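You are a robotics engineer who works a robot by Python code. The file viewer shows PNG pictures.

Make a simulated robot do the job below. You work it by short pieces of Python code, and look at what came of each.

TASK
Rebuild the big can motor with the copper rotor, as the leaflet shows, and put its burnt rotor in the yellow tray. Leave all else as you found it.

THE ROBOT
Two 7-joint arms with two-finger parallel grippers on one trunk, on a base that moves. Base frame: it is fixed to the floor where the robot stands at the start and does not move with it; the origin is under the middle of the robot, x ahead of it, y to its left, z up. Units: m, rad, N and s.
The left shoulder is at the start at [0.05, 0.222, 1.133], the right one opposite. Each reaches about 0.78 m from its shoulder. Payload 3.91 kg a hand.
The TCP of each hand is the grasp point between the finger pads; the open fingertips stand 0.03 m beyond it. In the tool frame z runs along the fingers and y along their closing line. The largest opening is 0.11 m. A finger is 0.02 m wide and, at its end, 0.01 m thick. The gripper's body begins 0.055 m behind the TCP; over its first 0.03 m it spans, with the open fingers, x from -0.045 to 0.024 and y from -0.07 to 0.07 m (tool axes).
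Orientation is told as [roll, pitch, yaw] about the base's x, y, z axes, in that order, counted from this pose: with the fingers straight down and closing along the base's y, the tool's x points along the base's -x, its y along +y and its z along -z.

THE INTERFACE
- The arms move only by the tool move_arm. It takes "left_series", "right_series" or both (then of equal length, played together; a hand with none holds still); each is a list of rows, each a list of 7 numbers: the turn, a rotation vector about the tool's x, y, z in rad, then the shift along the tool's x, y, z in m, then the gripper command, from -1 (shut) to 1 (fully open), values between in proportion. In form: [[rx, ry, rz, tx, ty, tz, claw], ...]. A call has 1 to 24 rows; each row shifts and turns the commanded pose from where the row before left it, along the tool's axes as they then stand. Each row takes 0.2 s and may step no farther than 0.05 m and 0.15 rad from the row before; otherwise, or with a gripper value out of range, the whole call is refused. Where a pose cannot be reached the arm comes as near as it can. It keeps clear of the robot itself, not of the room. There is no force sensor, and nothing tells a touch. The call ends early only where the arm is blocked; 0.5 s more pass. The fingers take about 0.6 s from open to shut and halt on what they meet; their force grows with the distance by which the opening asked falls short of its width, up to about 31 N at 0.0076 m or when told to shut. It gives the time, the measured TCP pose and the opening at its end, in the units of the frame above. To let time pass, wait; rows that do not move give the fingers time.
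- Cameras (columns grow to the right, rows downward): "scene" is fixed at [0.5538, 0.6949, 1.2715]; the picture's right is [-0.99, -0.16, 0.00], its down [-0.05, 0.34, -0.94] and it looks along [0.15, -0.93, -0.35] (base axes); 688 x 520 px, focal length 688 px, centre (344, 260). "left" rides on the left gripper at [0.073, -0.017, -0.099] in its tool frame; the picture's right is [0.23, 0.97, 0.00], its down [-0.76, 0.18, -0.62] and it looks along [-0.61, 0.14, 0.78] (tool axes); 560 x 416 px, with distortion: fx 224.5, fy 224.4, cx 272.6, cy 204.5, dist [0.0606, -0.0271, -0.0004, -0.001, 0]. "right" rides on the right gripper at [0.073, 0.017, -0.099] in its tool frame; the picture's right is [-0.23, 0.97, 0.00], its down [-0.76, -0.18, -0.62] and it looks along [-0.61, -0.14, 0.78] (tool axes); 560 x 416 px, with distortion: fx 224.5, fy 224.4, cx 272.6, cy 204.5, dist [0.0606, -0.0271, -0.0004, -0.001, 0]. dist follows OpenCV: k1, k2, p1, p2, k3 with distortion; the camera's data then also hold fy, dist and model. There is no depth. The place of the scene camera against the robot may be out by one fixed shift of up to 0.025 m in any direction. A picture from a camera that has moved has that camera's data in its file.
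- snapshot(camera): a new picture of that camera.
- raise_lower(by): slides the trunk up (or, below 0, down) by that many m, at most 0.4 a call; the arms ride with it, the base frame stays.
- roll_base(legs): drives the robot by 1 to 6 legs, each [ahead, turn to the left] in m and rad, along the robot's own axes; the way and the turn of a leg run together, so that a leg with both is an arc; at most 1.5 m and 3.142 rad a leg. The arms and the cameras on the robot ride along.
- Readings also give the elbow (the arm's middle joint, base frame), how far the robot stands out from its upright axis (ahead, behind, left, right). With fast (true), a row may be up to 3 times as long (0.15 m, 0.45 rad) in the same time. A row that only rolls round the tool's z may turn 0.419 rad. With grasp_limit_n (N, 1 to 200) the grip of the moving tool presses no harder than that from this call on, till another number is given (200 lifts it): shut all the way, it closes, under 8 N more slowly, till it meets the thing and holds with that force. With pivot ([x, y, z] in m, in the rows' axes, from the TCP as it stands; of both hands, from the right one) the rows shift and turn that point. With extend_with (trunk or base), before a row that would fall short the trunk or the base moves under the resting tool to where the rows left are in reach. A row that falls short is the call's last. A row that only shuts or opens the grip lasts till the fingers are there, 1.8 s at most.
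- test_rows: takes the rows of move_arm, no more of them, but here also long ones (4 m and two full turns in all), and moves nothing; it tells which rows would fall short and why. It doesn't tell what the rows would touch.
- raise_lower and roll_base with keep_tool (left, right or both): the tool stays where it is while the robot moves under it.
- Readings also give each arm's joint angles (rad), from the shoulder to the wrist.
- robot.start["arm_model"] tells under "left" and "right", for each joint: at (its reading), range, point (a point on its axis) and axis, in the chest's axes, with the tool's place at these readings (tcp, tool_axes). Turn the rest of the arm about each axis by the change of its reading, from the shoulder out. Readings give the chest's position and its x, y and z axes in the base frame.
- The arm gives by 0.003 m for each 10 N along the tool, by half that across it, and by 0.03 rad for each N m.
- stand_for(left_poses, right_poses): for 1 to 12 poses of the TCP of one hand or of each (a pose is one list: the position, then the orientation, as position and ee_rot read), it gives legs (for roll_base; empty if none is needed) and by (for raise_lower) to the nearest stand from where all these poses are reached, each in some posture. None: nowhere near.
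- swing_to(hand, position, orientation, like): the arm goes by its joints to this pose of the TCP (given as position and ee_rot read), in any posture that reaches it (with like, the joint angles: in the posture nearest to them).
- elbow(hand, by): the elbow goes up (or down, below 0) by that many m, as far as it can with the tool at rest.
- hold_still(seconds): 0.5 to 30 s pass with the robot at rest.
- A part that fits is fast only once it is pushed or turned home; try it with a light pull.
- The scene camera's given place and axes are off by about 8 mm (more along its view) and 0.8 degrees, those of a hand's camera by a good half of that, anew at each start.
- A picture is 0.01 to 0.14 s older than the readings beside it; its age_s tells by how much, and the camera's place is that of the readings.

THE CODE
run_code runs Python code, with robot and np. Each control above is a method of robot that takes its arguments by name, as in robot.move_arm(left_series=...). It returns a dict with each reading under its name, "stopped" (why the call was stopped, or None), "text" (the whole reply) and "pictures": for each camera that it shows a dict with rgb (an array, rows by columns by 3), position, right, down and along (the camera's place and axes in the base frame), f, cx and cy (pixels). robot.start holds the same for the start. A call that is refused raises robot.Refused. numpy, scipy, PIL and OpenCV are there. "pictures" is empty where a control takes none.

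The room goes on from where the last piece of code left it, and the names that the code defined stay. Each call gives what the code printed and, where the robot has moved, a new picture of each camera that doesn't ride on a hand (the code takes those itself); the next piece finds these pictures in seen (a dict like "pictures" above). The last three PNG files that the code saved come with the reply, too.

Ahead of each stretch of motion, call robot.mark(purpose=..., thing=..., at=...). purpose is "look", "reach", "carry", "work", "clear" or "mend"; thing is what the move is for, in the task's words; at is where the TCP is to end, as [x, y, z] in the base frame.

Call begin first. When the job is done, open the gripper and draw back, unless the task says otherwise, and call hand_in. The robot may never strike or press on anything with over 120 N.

Request:
begin()

```text
The code runs in /workdir/runs/start0.
t: 0.0
left_position: [0.3918, 0.0968, 1.0815]
left_ee_rot: [-0.001, -0.001, 0.001]
left_opening: 0.11
left_joint angles: [2.101, 0.553, -1.749, 1.826, -1.112, 1.567, -1.909]
left_elbow: [0.2807, 0.3613, 1.2618]
right_position: [0.3131, -0.2532, 1.0435]
right_ee_rot: [-0.001, 0.001, 0.002]
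right_opening: 0.11
right_joint angles: [-0.3, 2.192, 0.506, 2.271, -1.023, 1.299, -2.265]
right_elbow: [0.1206, -0.4589, 1.2983]
trunk travel left (down, up): [-0.375, 0.107]
robot x, y, heading: [-0.0003, -0.0023, -0.002]
stands out: [0.437, 0.293, 0.423, 0.532]
chest position: [-0.0002, 0.0001, 1.1338]
chest axes: [[1.0, 0.0, 0.0], [0.0, 1.0, 0.0], [0.0, 0.0, 1.0]]
at 0 s; pictures: scene
```

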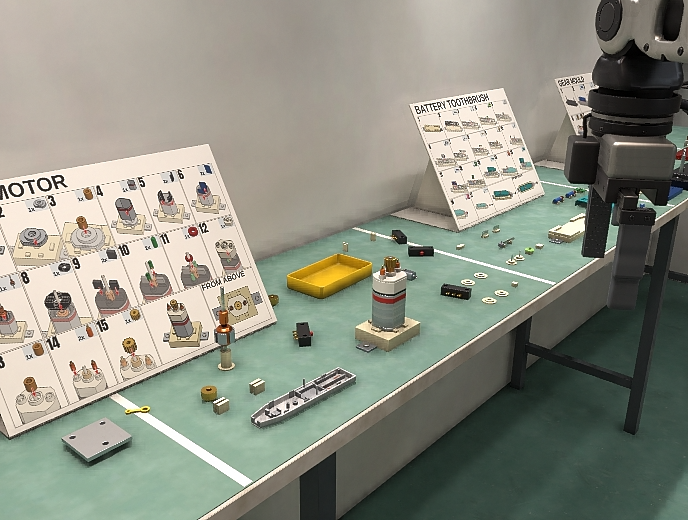

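```python
from PIL import Image
import cv2, json
print(robot.start.keys())
for k,v in robot.start.items():
    if k!='pictures': print(k, v)
for c in ['scene','left','right']:
    r=robot.snapshot(camera=c)
    p=r['pictures'][c]
    print(c,{k:v for k,v in p.items() if k!='rgb'})
    im=Image.fromarray(p['rgb'])
    im=im.resize((im.width*2,im.height*2),Image.LANCZOS)
    im.save(f'{c}0.png')
```

```text
dict_keys(['stopped', 'text', 't', 'left_position', 'left_ee_rot', 'left_opening', 'left_joint angles', 'left_elbow', 'right_position', 'right_ee_rot', 'right_opening', 'right_joint angles', 'right_elbow', 'trunk travel left (down, up)', 'robot x, y, heading', 'stands out', 'chest position', 'chest axes', 'pictures', 'arm_model'])
stopped None
text t: 0.0
left_position: [0.3918, 0.0968, 1.0815]
left_ee_rot: [-0.001, -0.001, 0.001]
left_opening: 0.11
left_joint angles: [2.101, 0.553, -1.749, 1.826, -1.112, 1.567, -1.909]
left_elbow: [0.2807, 0.3613, 1.2618]
right_position: [0.3131, -0.2532, 1.0435]
right_ee_rot: [-0.001, 0.001, 0.002]
right_opening: 0.11
right_joint angles: [-0.3, 2.192, 0.506, 2.271, -1.023, 1.299, -2.265]
right_elbow: [0.1206, -0.4589, 1.2983]
trunk travel left (down, up): [-0.375, 0.107]
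robot x, y, heading: [-0.0003, -0.0023, -0.002]
stands out: [0.437, 0.293, 0.423, 0.532]
chest position: [-0.0002, 0.0001, 1.1338]
chest axes: [[1.0, 0.0, 0.0], [0.0, 1.0, 0.0], [0.0, 0.0, 1.0]]
t 0.0
left_position [0.3918, 0.0968, 1.0815]
left_ee_rot [-0.001, -0.001, 0.001]
left_opening 0.11
left_joint angles [2.101, 0.553, -1.749, 1.826, -1.112, 1.567, -1.909]
left_elbow [0.2807, 0.3613, 1.2618]
right_position [0.3131, -0.2532, 1.0435]
right_ee_rot [-0.001, 0.001, 0.002]
right_opening 0.11
right_joint angles [-0.3, 2.192, 0.506, 2.271, -1.023, 1.299, -2.265]
right_elbow [0.1206, -0.4589, 1.2983]
trunk travel left (down, up) [-0.375, 0.107]
robot x, y, heading [-0.0003, -0.0023, -0.002]
stands out [0.437, 0.293, 0.423, 0.532]
chest position [-0.0002, 0.0001, 1.1338]
chest axes [[1.0, 0.0, 0.0], [0.0, 1.0, 0.0], [0.0, 0.0, 1.0]]
arm_model {'left': {'at': [2.10085, 0.55309, -1.74882, 1.82544, -1.11143, 1.56696, -1.90887], 'range': [[-1.15192, 2.96706], [-0.40143, 2.56563], [-2.56563, 2.56563], [0.03491, 2.51327], [-2.86234, 2.86234], [-2.00713, 2.00713], [-3.00197, 3.00197]], 'point': [[0.05, 0.1578, 0.0], [0.05, 0.2222, 0.0], [0.1155, 0.2691, 0.0384], [0.2792, 0.3618, 0.1302], [0.3268, 0.2809, 0.1388], [0.3921, 0.0962, 0.1382], [0.3921, 0.0962, 0.0832]], 'axis': [[0.0, -1.0, 0.0], [-0.5056, 0.0, 0.8628], [-0.7341, -0.5253, -0.4302], [0.4174, 0.1506, -0.8961], [-0.3333, 0.9428, 0.0032], [0.9428, 0.3333, 0.0004], [-0.0006, 0.0005, 1.0]], 'slides': [False, False, False, False, False, False, False], 'tcp': [0.3922, 0.0961, -0.0518], 'tool_axes': [[-1.0, -0.0017, -0.0006], [-0.0017, 1.0, -0.0005], [0.0006, -0.0005, -1.0]]}, 'right': {'at': [-0.30089, 2.19283, 0.50667, 2.2698, -1.02294, 1.29852, -2.26614], 'range': [[-1.15192, 2.96706], [-0.40143, 2.56563], [-2.56563, 2.56563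], [0.03491, 2.51327], [-2.86234, 2.86234], [-2.00713, 2.00713], [-3.00197, 3.00197]], 'point': [[0.05, -0.1578, 0.0], [0.05, -0.2222, 0.0], [0.0654, -0.2948, 0.0497], [0.1204, -0.4584, 0.168], [0.1922, -0.3991, 0.1533], [0.3132, -0.2543, 0.1008], [0.3132, -0.2542, 0.0458]], 'axis': [[0.0, -1.0, 0.0], [-0.9551, 0.0, 0.2963], [0.1727, -0.8127, 0.5565], [-0.253, 0.5095, 0.8225], [0.6176, 0.7394, -0.2681], [-0.7675, 0.641, 0.0001], [0.0005, 0.0007, -1.0]], 'slides': [False, False, False, False, False, False, False], 'tcp': [0.3133, -0.2542, -0.0892], 'tool_axes': [[-1.0, 0.0006, -0.0005], [0.0006, 1.0, 0.0007], [0.0005, 0.0007, -1.0]]}}
scene {'position': array([0.5538, 0.6949, 1.2715]), 'right': array([-0.9877, -0.1562,  0.    ]), 'down': array([-0.0543,  0.3433, -0.9376]), 'along': array([ 0.1465, -0.9261, -0.3476]), 'f': 687.9, 'cx': 344.0, 'cy': 260.0, 'age_s': 0.108}
left {'position': array([0.3183, 0.0791, 1.1807]), 'right': array([-2.292e-01,  9.733e-01,  7.000e-04]), 'down': array([0.7608, 0.1787, 0.6239]), 'along': array([ 0.6072,  0.1436, -0.7815]), 'f': 224.5, 'cx': 272.6, 'cy': 204.5, 'fy': 224.4, 'dist': array([ 0.0606, -0.0271, -0.0004, -0.001 ,  0.    ]), 'model': 'radial', 'age_s': 0.026}
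right {'position': array([ 0.2397, -0.2378,  1.1412]), 'right': array([0.2267, 0.974 , 0.001 ]), 'down': array([ 0.761 , -0.1778,  0.6239]), 'along': array([ 0.6079, -0.1406, -0.7815]), 'f': 224.5, 'cx': 272.6, 'cy': 204.5, 'fy': 224.4, 'dist': array([ 0.0606, -0.0271, -0.0004, -0.001 ,  0.    ]), 'model': 'radial', 'age_s': 0.031}
at 0 s; pictures: scene0.png, left0.png, right0.png
```

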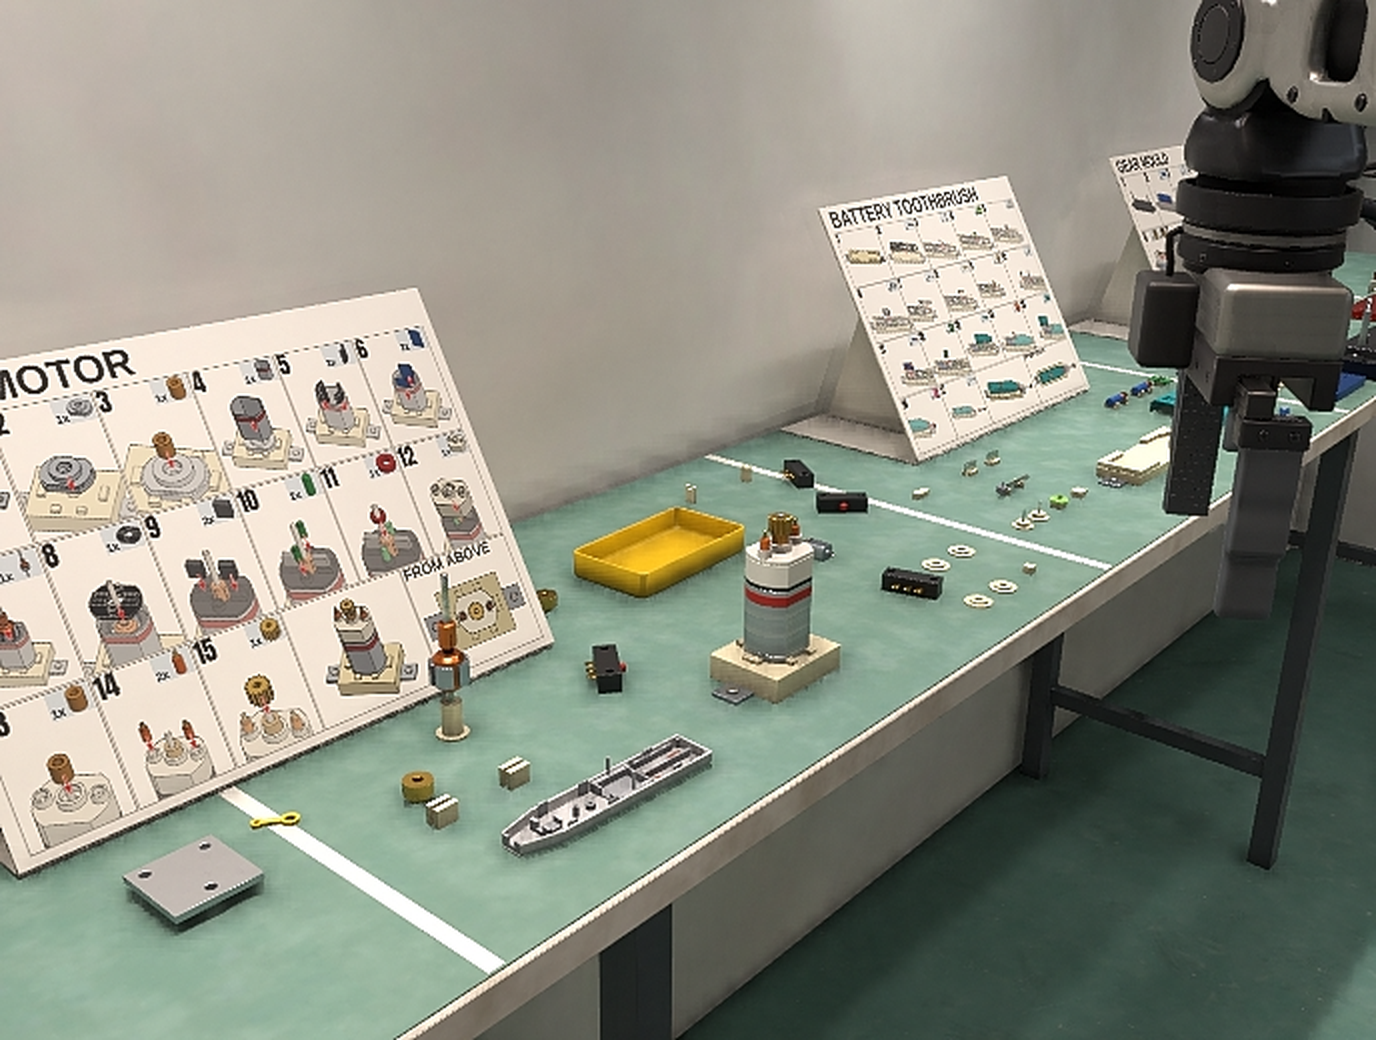

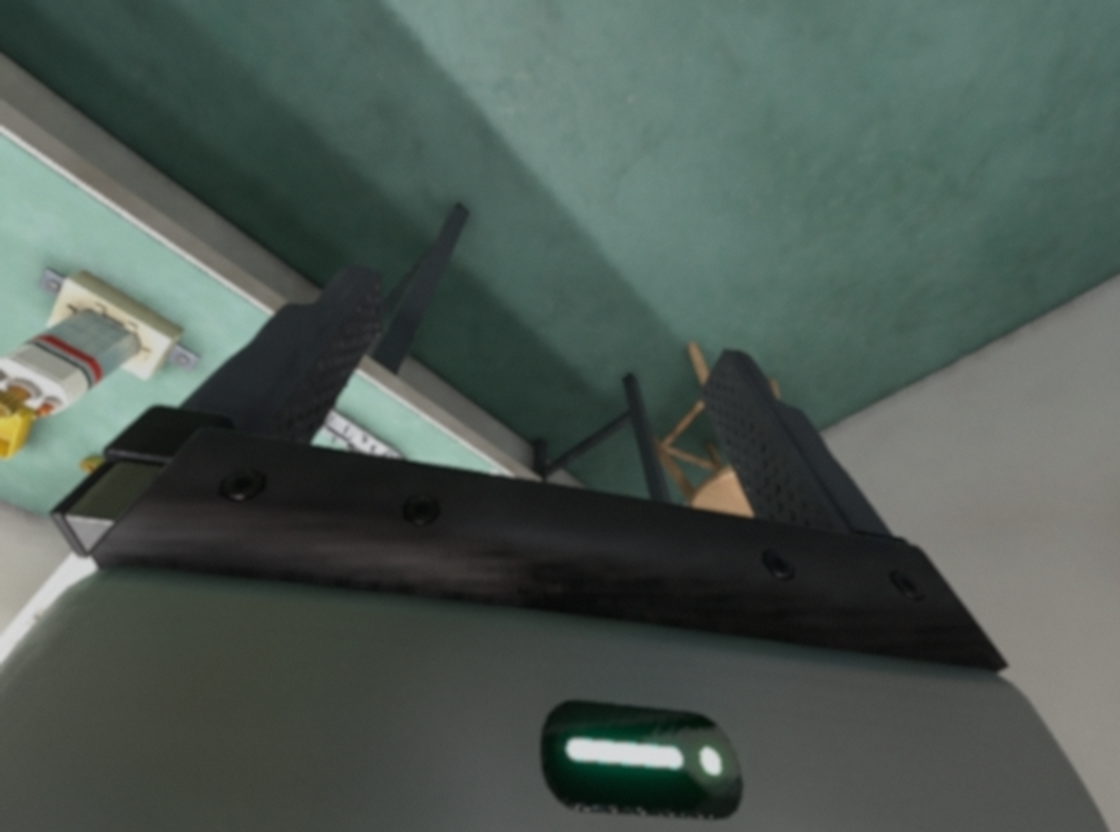

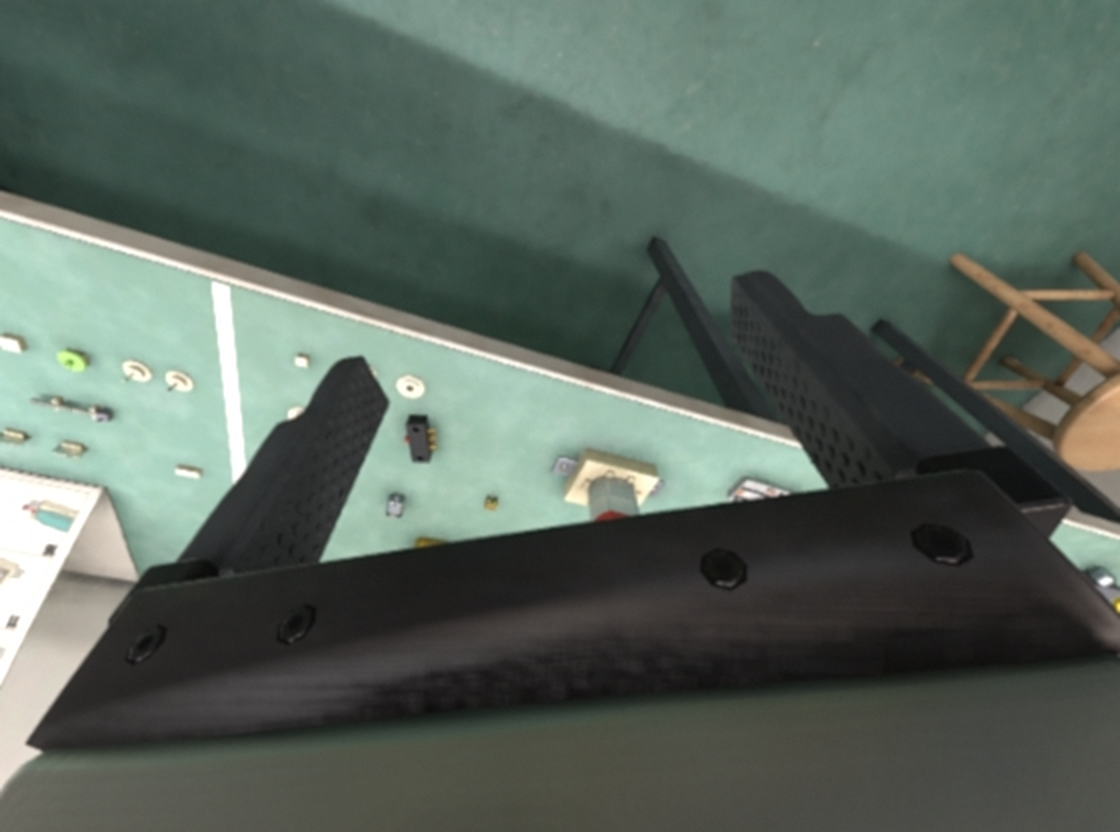

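```python
S0=robot.snapshot(camera='scene')['pictures']['scene']
def crop(p,x0,y0,x1,y1,s,name):
    im=Image.fromarray(p['rgb']).crop((x0,y0,x1,y1))
    im=im.resize((int(im.width*s),int(im.height*s)),Image.BICUBIC); im.save(name)
crop(S0,0,140,280,440,4.5,'a.png')
crop(S0,180,230,480,440,5,'b.png')
crop(S0,340,240,440,360,10,'c.png')
```

```text
at 0 s; pictures: a.png, b.png, c.png
```

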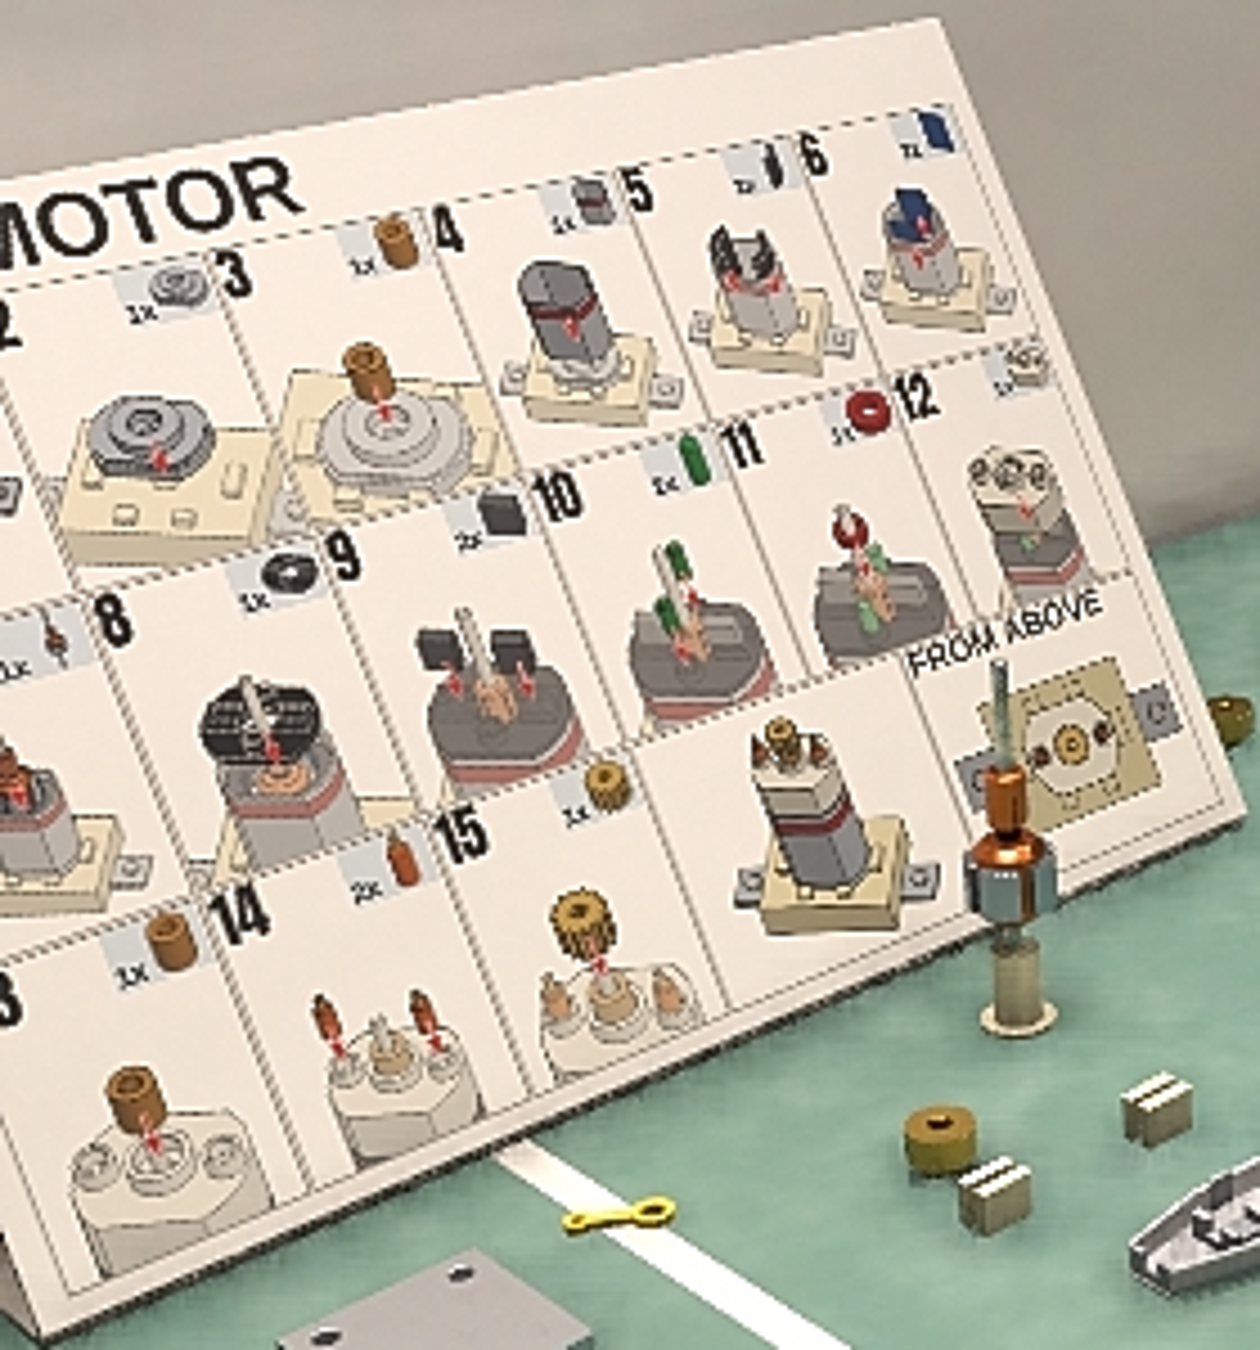

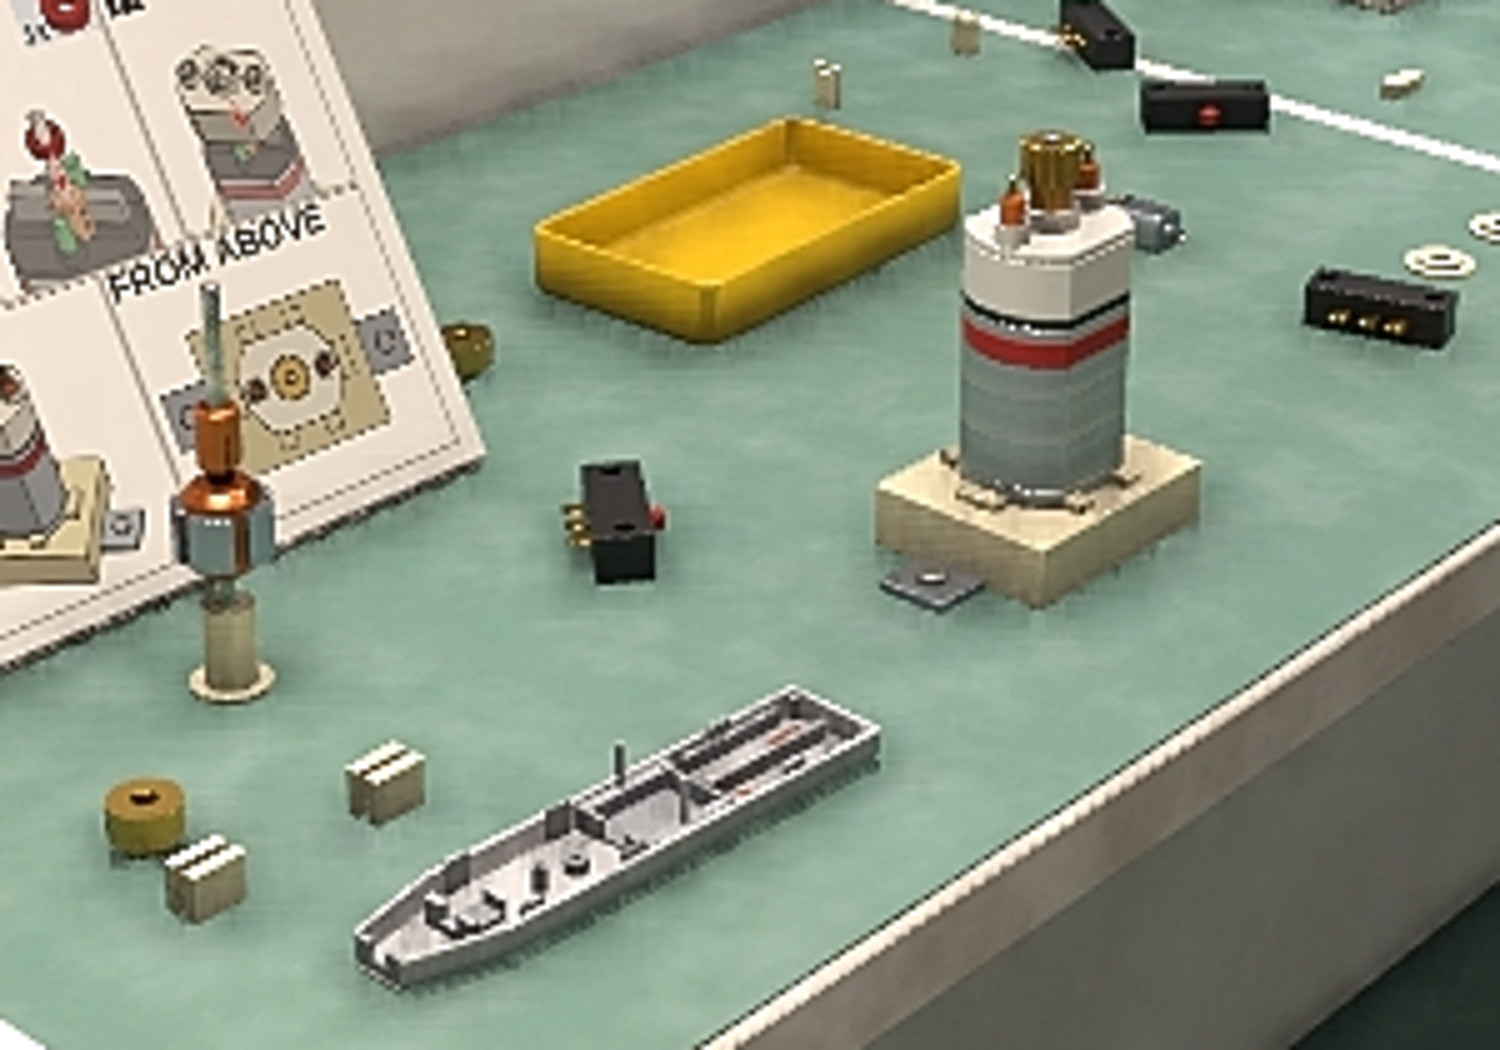

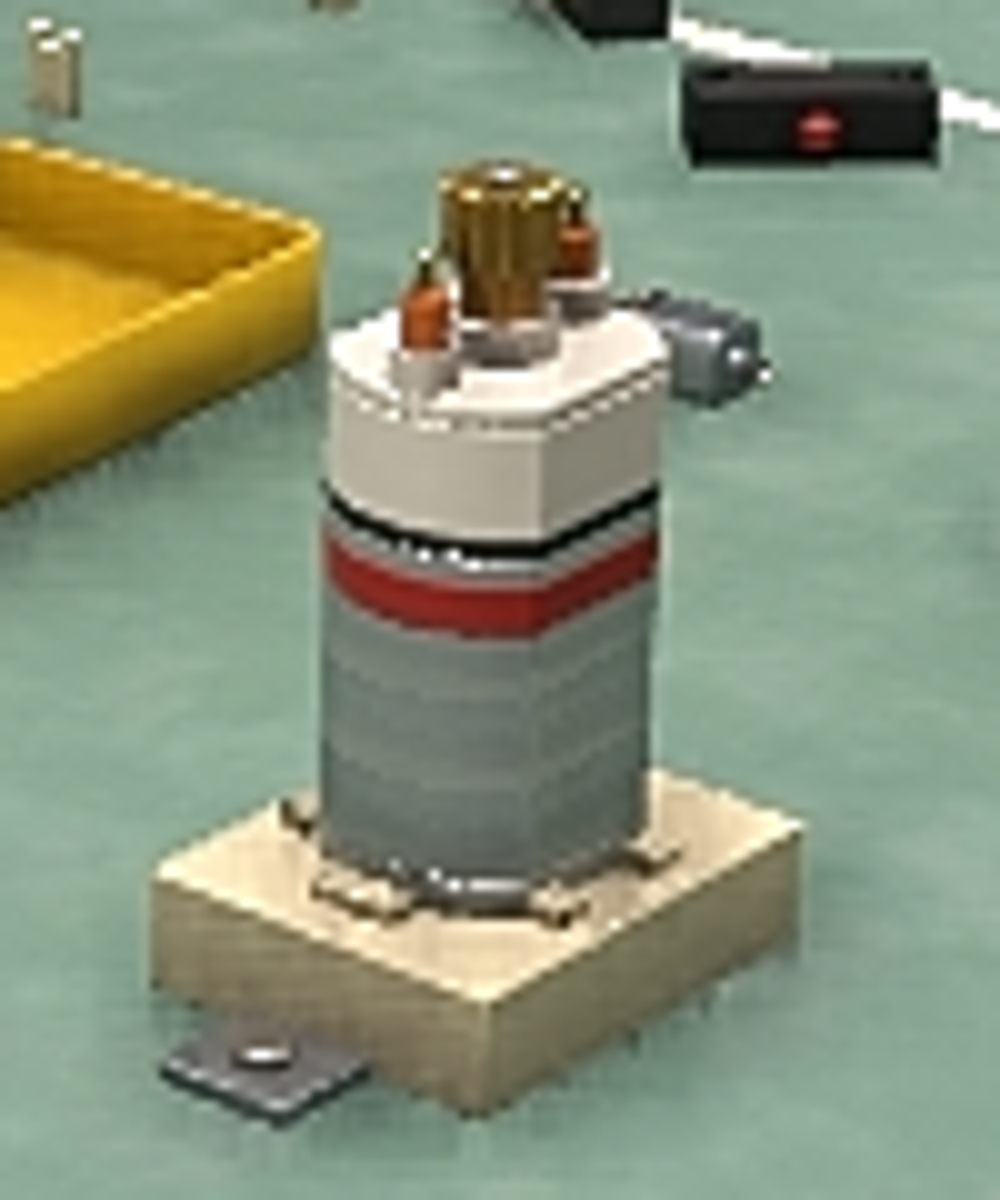

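```python
from scipy.spatial.transform import Rotation as Rot
L0=robot.snapshot(camera='left')['pictures']['left']
R0=robot.snapshot(camera='right')['pictures']['right']
def camR(p):
    M=np.array([p['right'],p['down'],p['along']],float).T
    u,s,vt=np.linalg.svd(M); return u@vt
def Kof(p): return np.array([[p['f'],0,p['cx']],[0,p.get('fy',p['f']),p['cy']],[0,0,1.]])
def ray(p,u,v):
    d=p.get('dist',None)
    if d is None: x=np.array([(u-p['cx'])/p['f'],(v-p['cy'])/p['f'],1.])
    else:
        n=cv2.undistortPointsIter(np.array([[[u,v]]],float),Kof(p),np.array(d,float),None,None,(3,100,1e-9))[0,0]; x=np.array([n[0],n[1],1.])
    w=camR(p)@x; return np.array(p['position'],float),w/np.linalg.norm(w)
def proj(p,X):
    X=np.atleast_2d(np.array(X,float)); c=(X-p['position'])@camR(p)
    d=p.get('dist',None); d=np.zeros(5) if d is None else np.array(d,float)
    return cv2.projectPoints(c,np.zeros(3),np.zeros(3),Kof(p),d)[0][:,0]
def onz(p,u,v,z):
    o,d=ray(p,u,v); return o+d*(z-o[2])/d[2]
def tri(obs):
    A=np.zeros((3,3));b=np.zeros(3);rs=[]
    for p,u,v in obs:
        o,d=ray(p,u,v);M=np.eye(3)-np.outer(d,d);A+=M;b+=M@o;rs.append((o,M))
    X=np.linalg.solve(A,b); return X,[float(np.linalg.norm(M@(X-o))) for o,M in rs]
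np.set_printoptions(precision=4,suppress=True,linewidth=160)
crop(L0,0,110,140,260,8,'a.png')
crop(R0,120,150,400,290,5,'b.png')
```

```text
at 0 s; pictures: a.png, b.png
```

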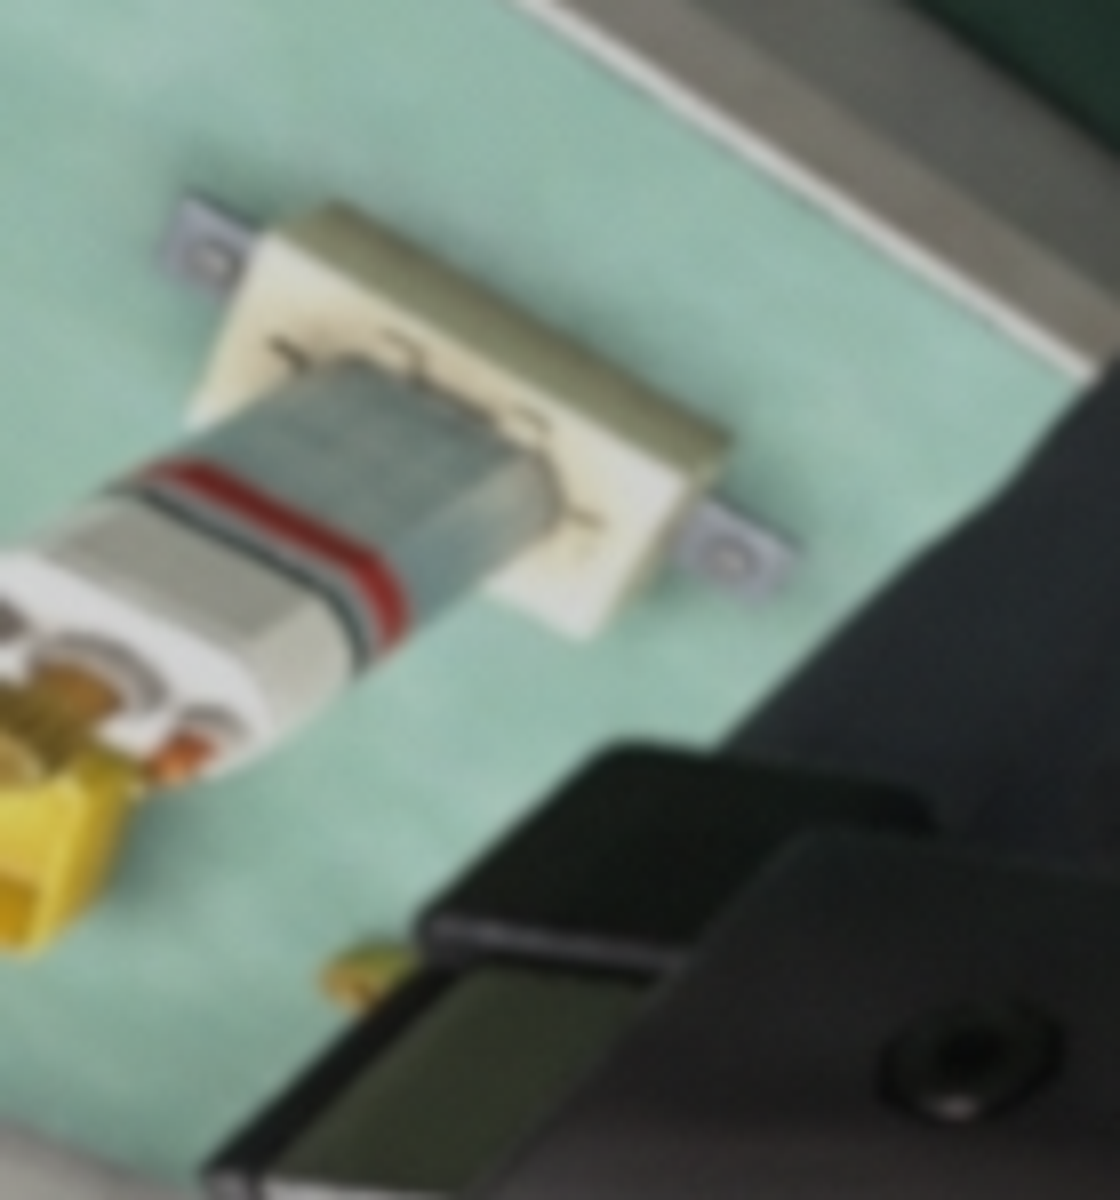

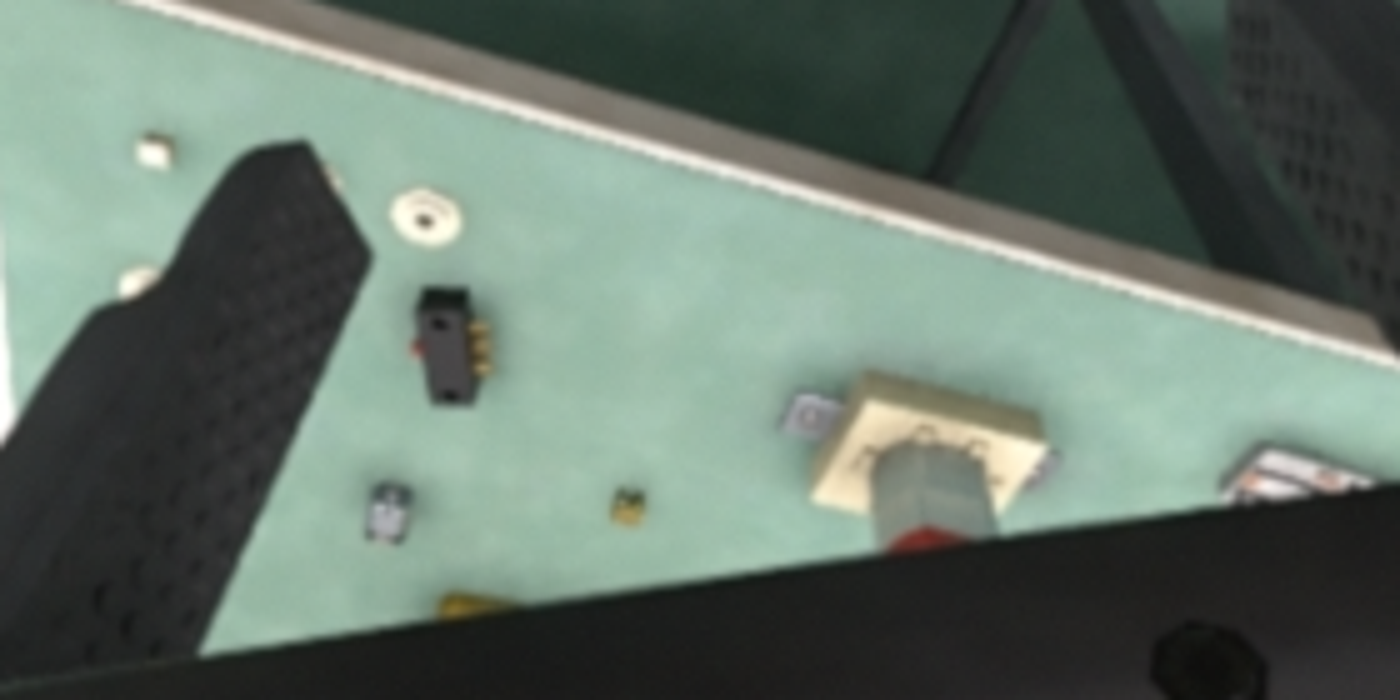

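```python
for o in [[(L0,33.1,139.4),(R0,291,228.6),(S0,420,322.2)],[(L0,86.25,169.4),(R0,329.6,238.6),(S0,388.7,340.3)],[(L0,73.1,190),(S0,355.3,327.2)],
          [(L0,91.25,180),(S0,366.5,345.3)],[(L0,26.5,142.2),(R0,282.4,233)]]:
    print(tri(o), tri(o[:2]))
for z in [0.83,0.85,0.87]:
    print(z)
    for n,(u,v) in dict(e1=(200,519),e2=(555,284),jigb=(388,351.5),rot=(226.5,366.5),tray1=(322,298),tray2=(287,287),tray3=(372,273),leaf1=(276,322),leaf2=(10,437),w1=(250,484),w2=(112,396),w3=(353,228),slot1=(257,392),slot2=(221,411),nut=(209,399),boat1=(255,425),boat2=(355,380),sw=(304,344),nut2=(273,304),p1=(345,251),p2=(373,240)).items():
        print(n,onz(S0,u,v,z))
```

```text
(array([ 0.5784, -0.2804,  0.8028]), [0.009748267849902072, 0.005137483803703534, 0.011746636281228153]) (array([ 0.5646, -0.2741,  0.8105]), [0.002123966762025787, 0.002123966762025883])
(array([ 0.6198, -0.2048,  0.8072]), [0.01147088458513309, 0.005371924869141586, 0.011466206713934888]) (array([ 0.6026, -0.2   ,  0.8175]), [0.003367973487900031, 0.003367973487900108])
(array([ 0.6828, -0.2587,  0.7963]), [0.007942732837019795, 0.007942732837019625]) (array([ 0.6828, -0.2587,  0.7963]), [0.007942732837019795, 0.007942732837019625])
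(array([ 0.6607, -0.2286,  0.7819]), [0.008412396341888026, 0.008412396341887922]) (array([ 0.6607, -0.2286,  0.7819]), [0.008412396341888026, 0.008412396341887922])
(array([ 0.5785, -0.2945,  0.8038]), [0.0032328341602618138, 0.003232834160262004]) (array([ 0.5785, -0.2945,  0.8038]), [0.0032328341602618138, 0.003232834160262004])
0.83
e1 [0.7635 0.2134 0.83  ]
e2 [ 0.3699 -0.422   0.83  ]
jigb [ 0.6249 -0.1375  0.83  ]
rot [ 0.8287 -0.0634  0.83  ]
tray1 [ 0.7473 -0.3024  0.83  ]
tray2 [ 0.8136 -0.3385  0.83  ]
tray3 [ 0.681  -0.4242  0.83  ]
leaf1 [ 0.7982 -0.204   0.83  ]
leaf2 [1.0127 0.1236 0.83  ]
w1 [0.7322 0.1587 0.83  ]
w2 [0.9422 0.0276 0.83  ]
w3 [ 0.7515 -0.6764  0.83  ]
slot1 [ 0.7722 -0.0085  0.83  ]
slot2 [0.802  0.0385 0.83  ]
nut [0.8245 0.0158 0.83  ]
boat1 [0.7553 0.0598 0.83  ]
boat2 [ 0.6585 -0.0554  0.83  ]
sw [ 0.7423 -0.1412  0.83  ]
nut2 [ 0.8191 -0.2671  0.83  ]
p1 [ 0.7457 -0.5307  0.83  ]
p2 [ 0.7005 -0.6044  0.83  ]
0.85
e1 [0.754  0.2352 0.85  ]
e2 [ 0.3783 -0.3714  0.85  ]
jigb [ 0.6217 -0.0998  0.85  ]
rot [ 0.8162 -0.029   0.85  ]
tray1 [ 0.7386 -0.2572  0.85  ]
tray2 [ 0.8018 -0.2916  0.85  ]
tray3 [ 0.6752 -0.3735  0.85  ]
leaf1 [ 0.7872 -0.1633  0.85  ]
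leaf2 [0.9919 0.1495 0.85  ]
w1 [0.7241 0.183  0.85  ]
w2 [0.9246 0.0578 0.85  ]
w3 [ 0.7425 -0.6143  0.85  ]
slot1 [0.7623 0.0233 0.85  ]
slot2 [0.7908 0.0682 0.85  ]
nut [0.8123 0.0466 0.85  ]
boat1 [0.7461 0.0886 0.85  ]
boat2 [ 0.6538 -0.0215  0.85  ]
sw [ 0.7338 -0.1033  0.85  ]
nut2 [ 0.8071 -0.2235  0.85  ]
p1 [ 0.737  -0.4752  0.85  ]
p2 [ 0.6938 -0.5455  0.85  ]
0.87
e1 [0.7445 0.257  0.87  ]
e2 [ 0.3866 -0.3208  0.87  ]
jigb [ 0.6185 -0.062   0.87  ]
rot [0.8038 0.0053 0.87  ]
tray1 [ 0.7298 -0.212   0.87  ]
tray2 [ 0.7901 -0.2448  0.87  ]
tray3 [ 0.6695 -0.3228  0.87  ]
leaf1 [ 0.7761 -0.1225  0.87  ]
leaf2 [0.9711 0.1754 0.87  ]
w1 [0.716  0.2073 0.87  ]
w2 [0.907 0.088 0.87 ]
w3 [ 0.7335 -0.5521  0.87  ]
slot1 [0.7524 0.0552 0.87  ]
slot2 [0.7796 0.0979 0.87  ]
nut [0.8    0.0773 0.87  ]
boat1 [0.737  0.1173 0.87  ]
boat2 [0.649  0.0125 0.87  ]
sw [ 0.7252 -0.0655  0.87  ]
nut2 [ 0.7951 -0.1799  0.87  ]
p1 [ 0.7283 -0.4196  0.87  ]
p2 [ 0.6872 -0.4867  0.87  ]
at 0 s; pictures: none, as the robot has not moved
```

```python
z=0.785
e1=onz(S0,200,519,z);e2=onz(S0,555,284,z)
t=(e1-e2);t/=np.linalg.norm(t);n=np.array([t[1],-t[0],0]);print(t,n,np.degrees(np.arctan2(n[1],n[0])))
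for p,a,b in [(R0,(5,108),(395,221)),(L0,(2,65),(135,156))]:
    A=onz(p,*a,z);B=onz(p,*b,z);print(A,B,np.degrees(np.arctan2(*(B-A)[[1,0]])),A@n,B@n)
for nm,(u,v) in dict(e1=(200,519),e2=(555,284),jigb=(388,351.5),rot=(226.5,366.5),tray1=(322,298),tray2=(287,287),tray3=(372,273),leaf1=(276,322),leaf2=(10,437),w1=(250,484),w2=(112,396),w3=(353,228),slot1=(257,392),slot2=(221,411),nut=(209,399),boat1=(255,425),boat2=(355,380),sw=(304,344),nut2=(273,304),p1=(345,251),p2=(373,240),d1=(467,283),d2=(480,276),d3=(489,301),d4=(501,293),sw2=(456,297),sw3=(421,255),mot=(410,279),cube=(515,286)).items():
    X=onz(S0,u,v,z);print(nm,round(X@n,3),round(X@t,3))
crop(S0,380,200,600,320,6,'a.png')
```

```text
[0.5266 0.8501 0.    ] [ 0.8501 -0.5266  0.    ] -31.777436324879396
[ 0.25   -0.6444  0.785 ] [ 0.6198 -0.0585  0.785 ] 57.73604092588693 0.5518418663046168 0.557725171425816
[ 0.4601 -0.2983  0.785 ] [ 0.5711 -0.1278  0.785 ] 56.93634686754009 0.5482284706562818 0.5527942760801844
e1 0.581 0.553
e2 0.581 -0.271
jigb 0.654 0.144
rot 0.802 0.332
tray1 0.865 0.06
tray2 0.948 0.065
tray3 0.873 -0.092
leaf1 0.855 0.182
leaf2 0.866 0.614
w1 0.583 0.484
w2 0.856 0.483
w3 1.086 -0.287
slot1 0.718 0.35
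slot2 0.718 0.412
nut 0.753 0.403
boat1 0.662 0.404
boat2 0.638 0.24
sw 0.767 0.209
nut2 0.912 0.135
p1 0.996 -0.154
p2 0.996 -0.25
d1 0.707 -0.168
d2 0.707 -0.215
d3 0.634 -0.121
d4 0.636 -0.167
sw2 0.688 -0.098
sw3 0.86 -0.239
mot 0.8 -0.115
cube 0.632 -0.213
at 0 s; pictures: a.png
```

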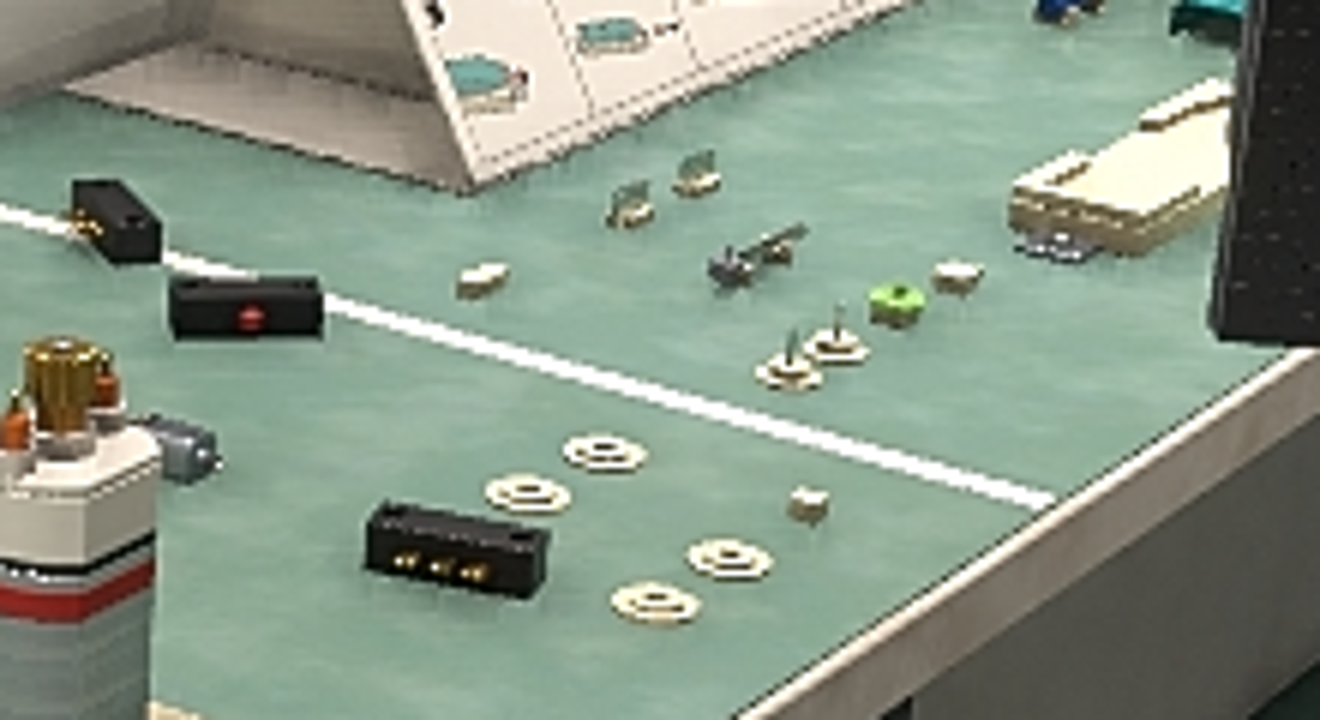

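```python
th=np.radians(-32.3); n=np.array([np.cos(th),np.sin(th),0]); t=np.array([-np.sin(th),np.cos(th),0]); up=np.array([0,0,1.])
def NT(X): X=np.array(X); return np.array([X@n,X@t,X[2]])
def W(a,b,z): return a*n+b*t+z*up
for nm,p,u,v in [('leg R',R0,328,121),('leg2 R',R0,440,163),('stool1',R0,478,129),('stool2',R0,540,129),('leg L',L0,231,104),('leg2 L',L0,314,188),('stoolL',L0,346,172),('legS',S0,630,432),('legS2',S0,518,387)]:
    print(nm,NT(onz(p,u,v,0)))
def pose(a,b,z,yaw): return list(W(a,b,z))+[0,0,th+yaw]
print(robot.stand_for(right_poses=[pose(.65,.105,.95,-1.57),pose(.77,.33,.9,-1.57),pose(.77,.33,.97,-1.57),pose(.68,-.2,.82,-1.57),pose(.65,.105,1.02,-1.57)])['text'])
```

```text
leg R [0.597  0.3136 0.    ]
leg2 R [0.6059 1.0102 0.    ]
stool1 [0.3949 1.0419 0.    ]
stool2 [0.2911 1.3384 0.    ]
leg L [0.5896 0.3167 0.    ]
leg2 L [0.6049 0.9989 0.    ]
stoolL [0.3973 1.041  0.    ]
legS [ 0.6406 -1.1125  0.    ]
legS2 [ 1.0401 -1.1269  0.    ]
legs: [[0.0, 0.244], [0.3092, 0.0], [0.0, -0.244]]
by: 0.0
at 0 s; pictures: scene
```

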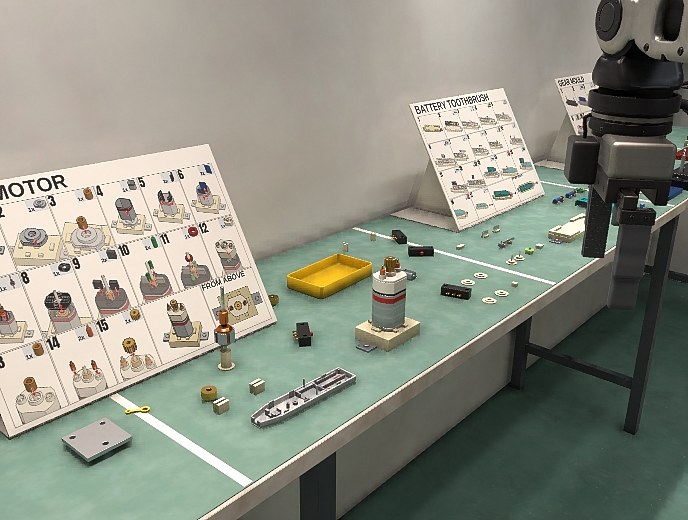

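```python
robot.mark(purpose='reach',thing='big can motor',at=[float(x) for x in W(0.553,-0.133,1.04)])
r=robot.roll_base(legs=[[0.1745,0],[0.0975,-0.562]])
print(r['text'])
def snap(c,name=None,s=2,rot=False):
    r=robot.snapshot(camera=c); p=r['pictures'][c]; p['rd']={k:v for k,v in r.items() if k not in('pictures','text')}
    if name:
        im=Image.fromarray(p['rgb']); im=im.resize((int(im.width*s),int(im.height*s)),Image.BICUBIC)
        if rot: im=im.rotate(180)
        im.save(name)
    return p
L1=snap('left','a.png');R1=snap('right','b.png');S1=snap('scene')
print(R1['rd'])
```

```text
t: 3.1
left_position: [0.6515, -0.1489, 1.0798]
left_ee_rot: [0.001, -0.001, -0.549]
left_opening: 0.11
left_joint angles: [2.1, 0.553, -1.749, 1.824, -1.114, 1.567, -1.909]
left_elbow: [0.6948, 0.1355, 1.2617]
right_position: [0.4004, -0.4077, 1.0442]
right_ee_rot: [0.001, 0.0, -0.551]
right_opening: 0.11
right_joint angles: [-0.298, 2.19, 0.506, 2.271, -1.023, 1.3, -2.267]
right_elbow: [0.1272, -0.4787, 1.3002]
trunk travel left (down, up): [-0.375, 0.107]
robot x, y, heading: [0.2667, -0.0257, -0.549]
stands out: [0.437, 0.293, 0.423, 0.532]
chest position: [0.2659, -0.026, 1.1333]
chest axes: [[0.8525, -0.5227, 0.0003], [0.5227, 0.8525, -0.0001], [-0.0002, 0.0002, 1.0]]
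{'stopped': None, 'taken': ''}
at 3 s; pictures: scene, a.png, b.png
```

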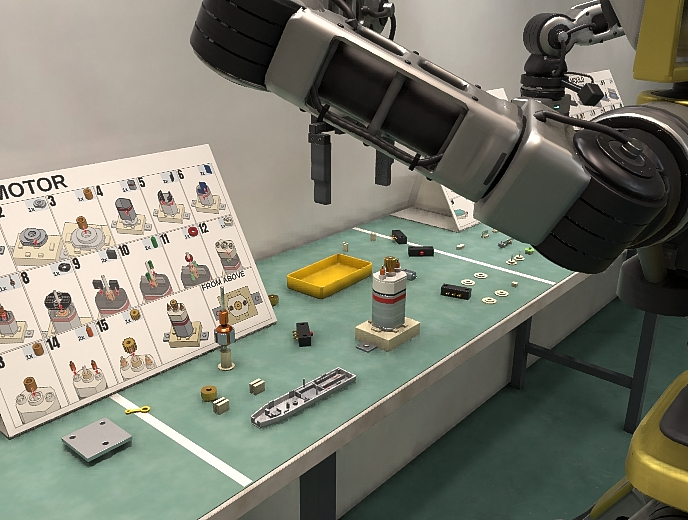

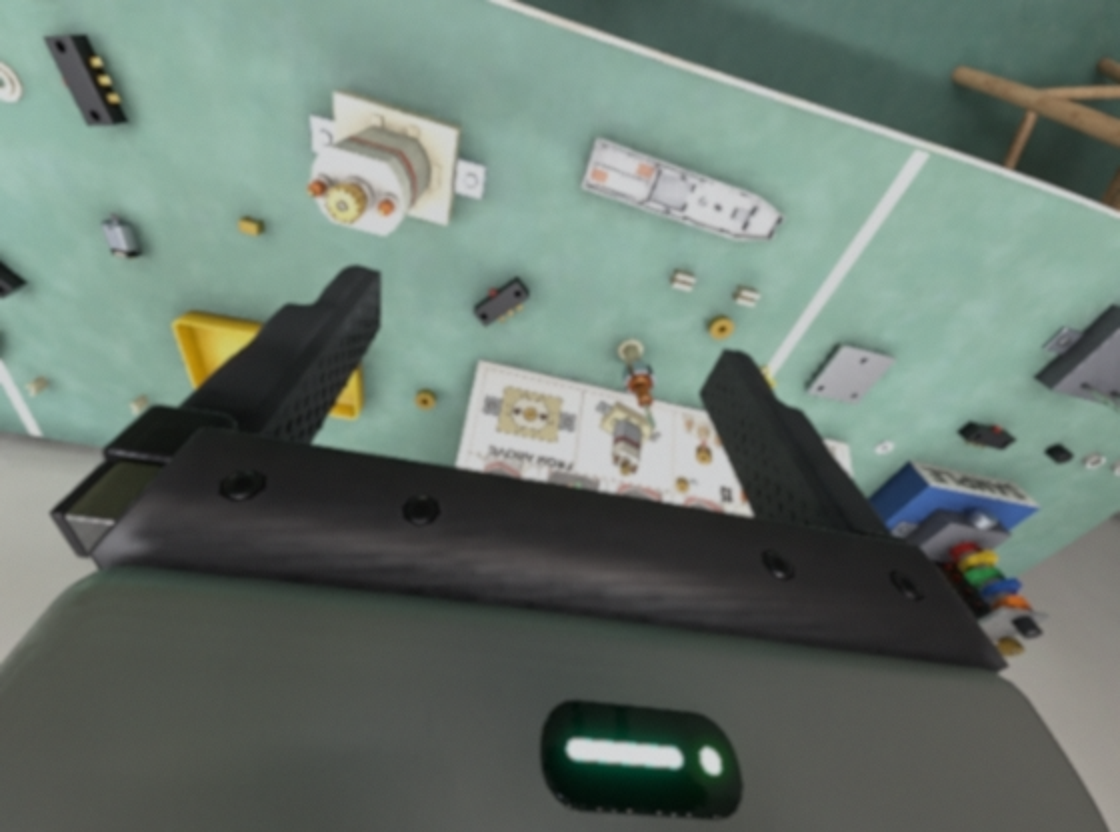

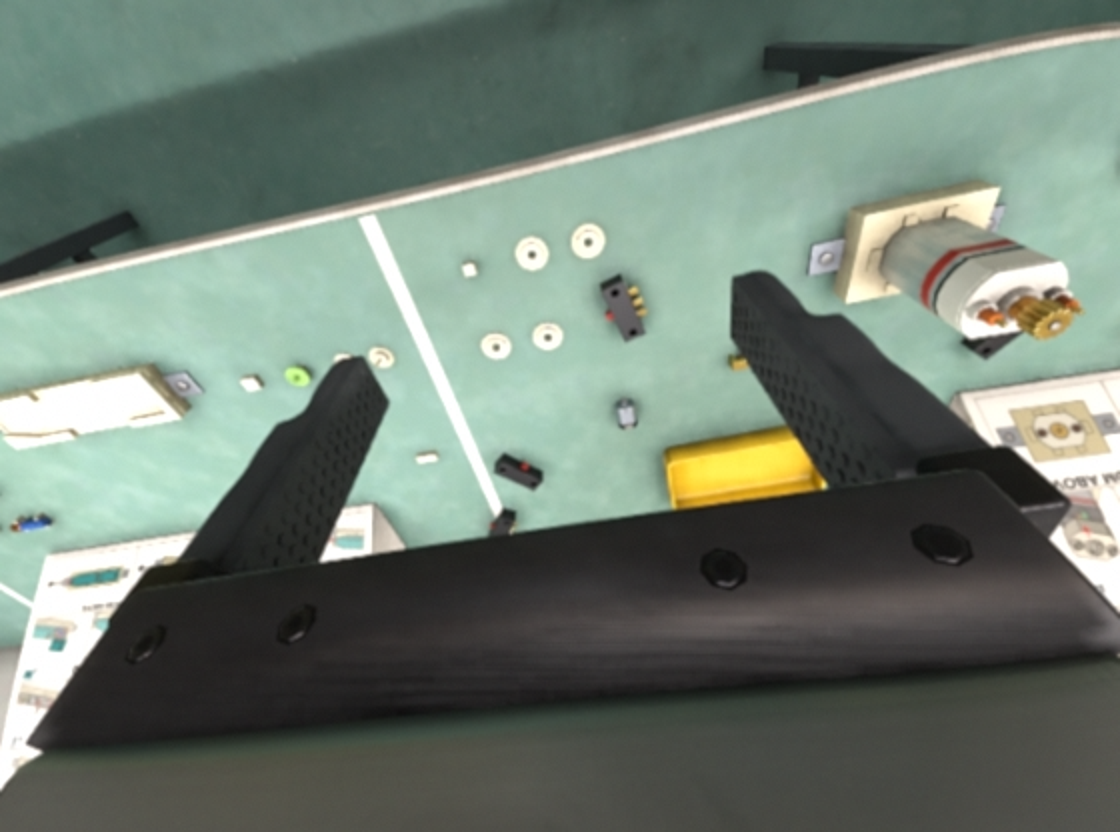

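```python
from PIL import ImageDraw
def crop(p,x0,y0,x1,y1,s,name,pts=None,grid=10,lines=None,gain=None):
    a=p['rgb']
    if gain: a=np.clip(255*(a/255.)**gain,0,255).astype(np.uint8)
    im=Image.fromarray(a).crop((x0,y0,x1,y1))
    im=im.resize((int(im.width*s),int(im.height*s)),Image.BICUBIC)
    d=ImageDraw.Draw(im)
    f=lambda u,v:((u-x0+.5)*s,(v-y0+.5)*s)
    if grid:
        for u in range(-(-x0//grid)*grid,x1,grid):
            X=f(u,0)[0]; d.line([X,0,X,6],fill=(255,0,255)); d.text((X+2,6),str(u),fill=(255,0,255))
        for v in range(-(-y0//grid)*grid,y1,grid):
            Y=f(0,v)[1]; d.line([0,Y,6,Y],fill=(255,0,255)); d.text((8,Y-5),str(v),fill=(255,0,255))
    if pts is not None:
        for u,v in pts:
            X,Y=f(u,v); d.line([X-4,Y,X+4,Y],fill=(0,0,255)); d.line([X,Y-4,X,Y+4],fill=(0,0,255))
    if lines is not None:
        for l in lines: d.line([f(u,v) for u,v in l],fill=(0,90,255))
    if name: im.save(name)
    return im
crop(L1,140,30,260,130,10,'a.png')
crop(R1,395,80,555,190,8,'b.png')
crop(R1,220,100,340,225,9,'c.png')
```

```text
at 3 s; pictures: a.png, b.png, c.png
```

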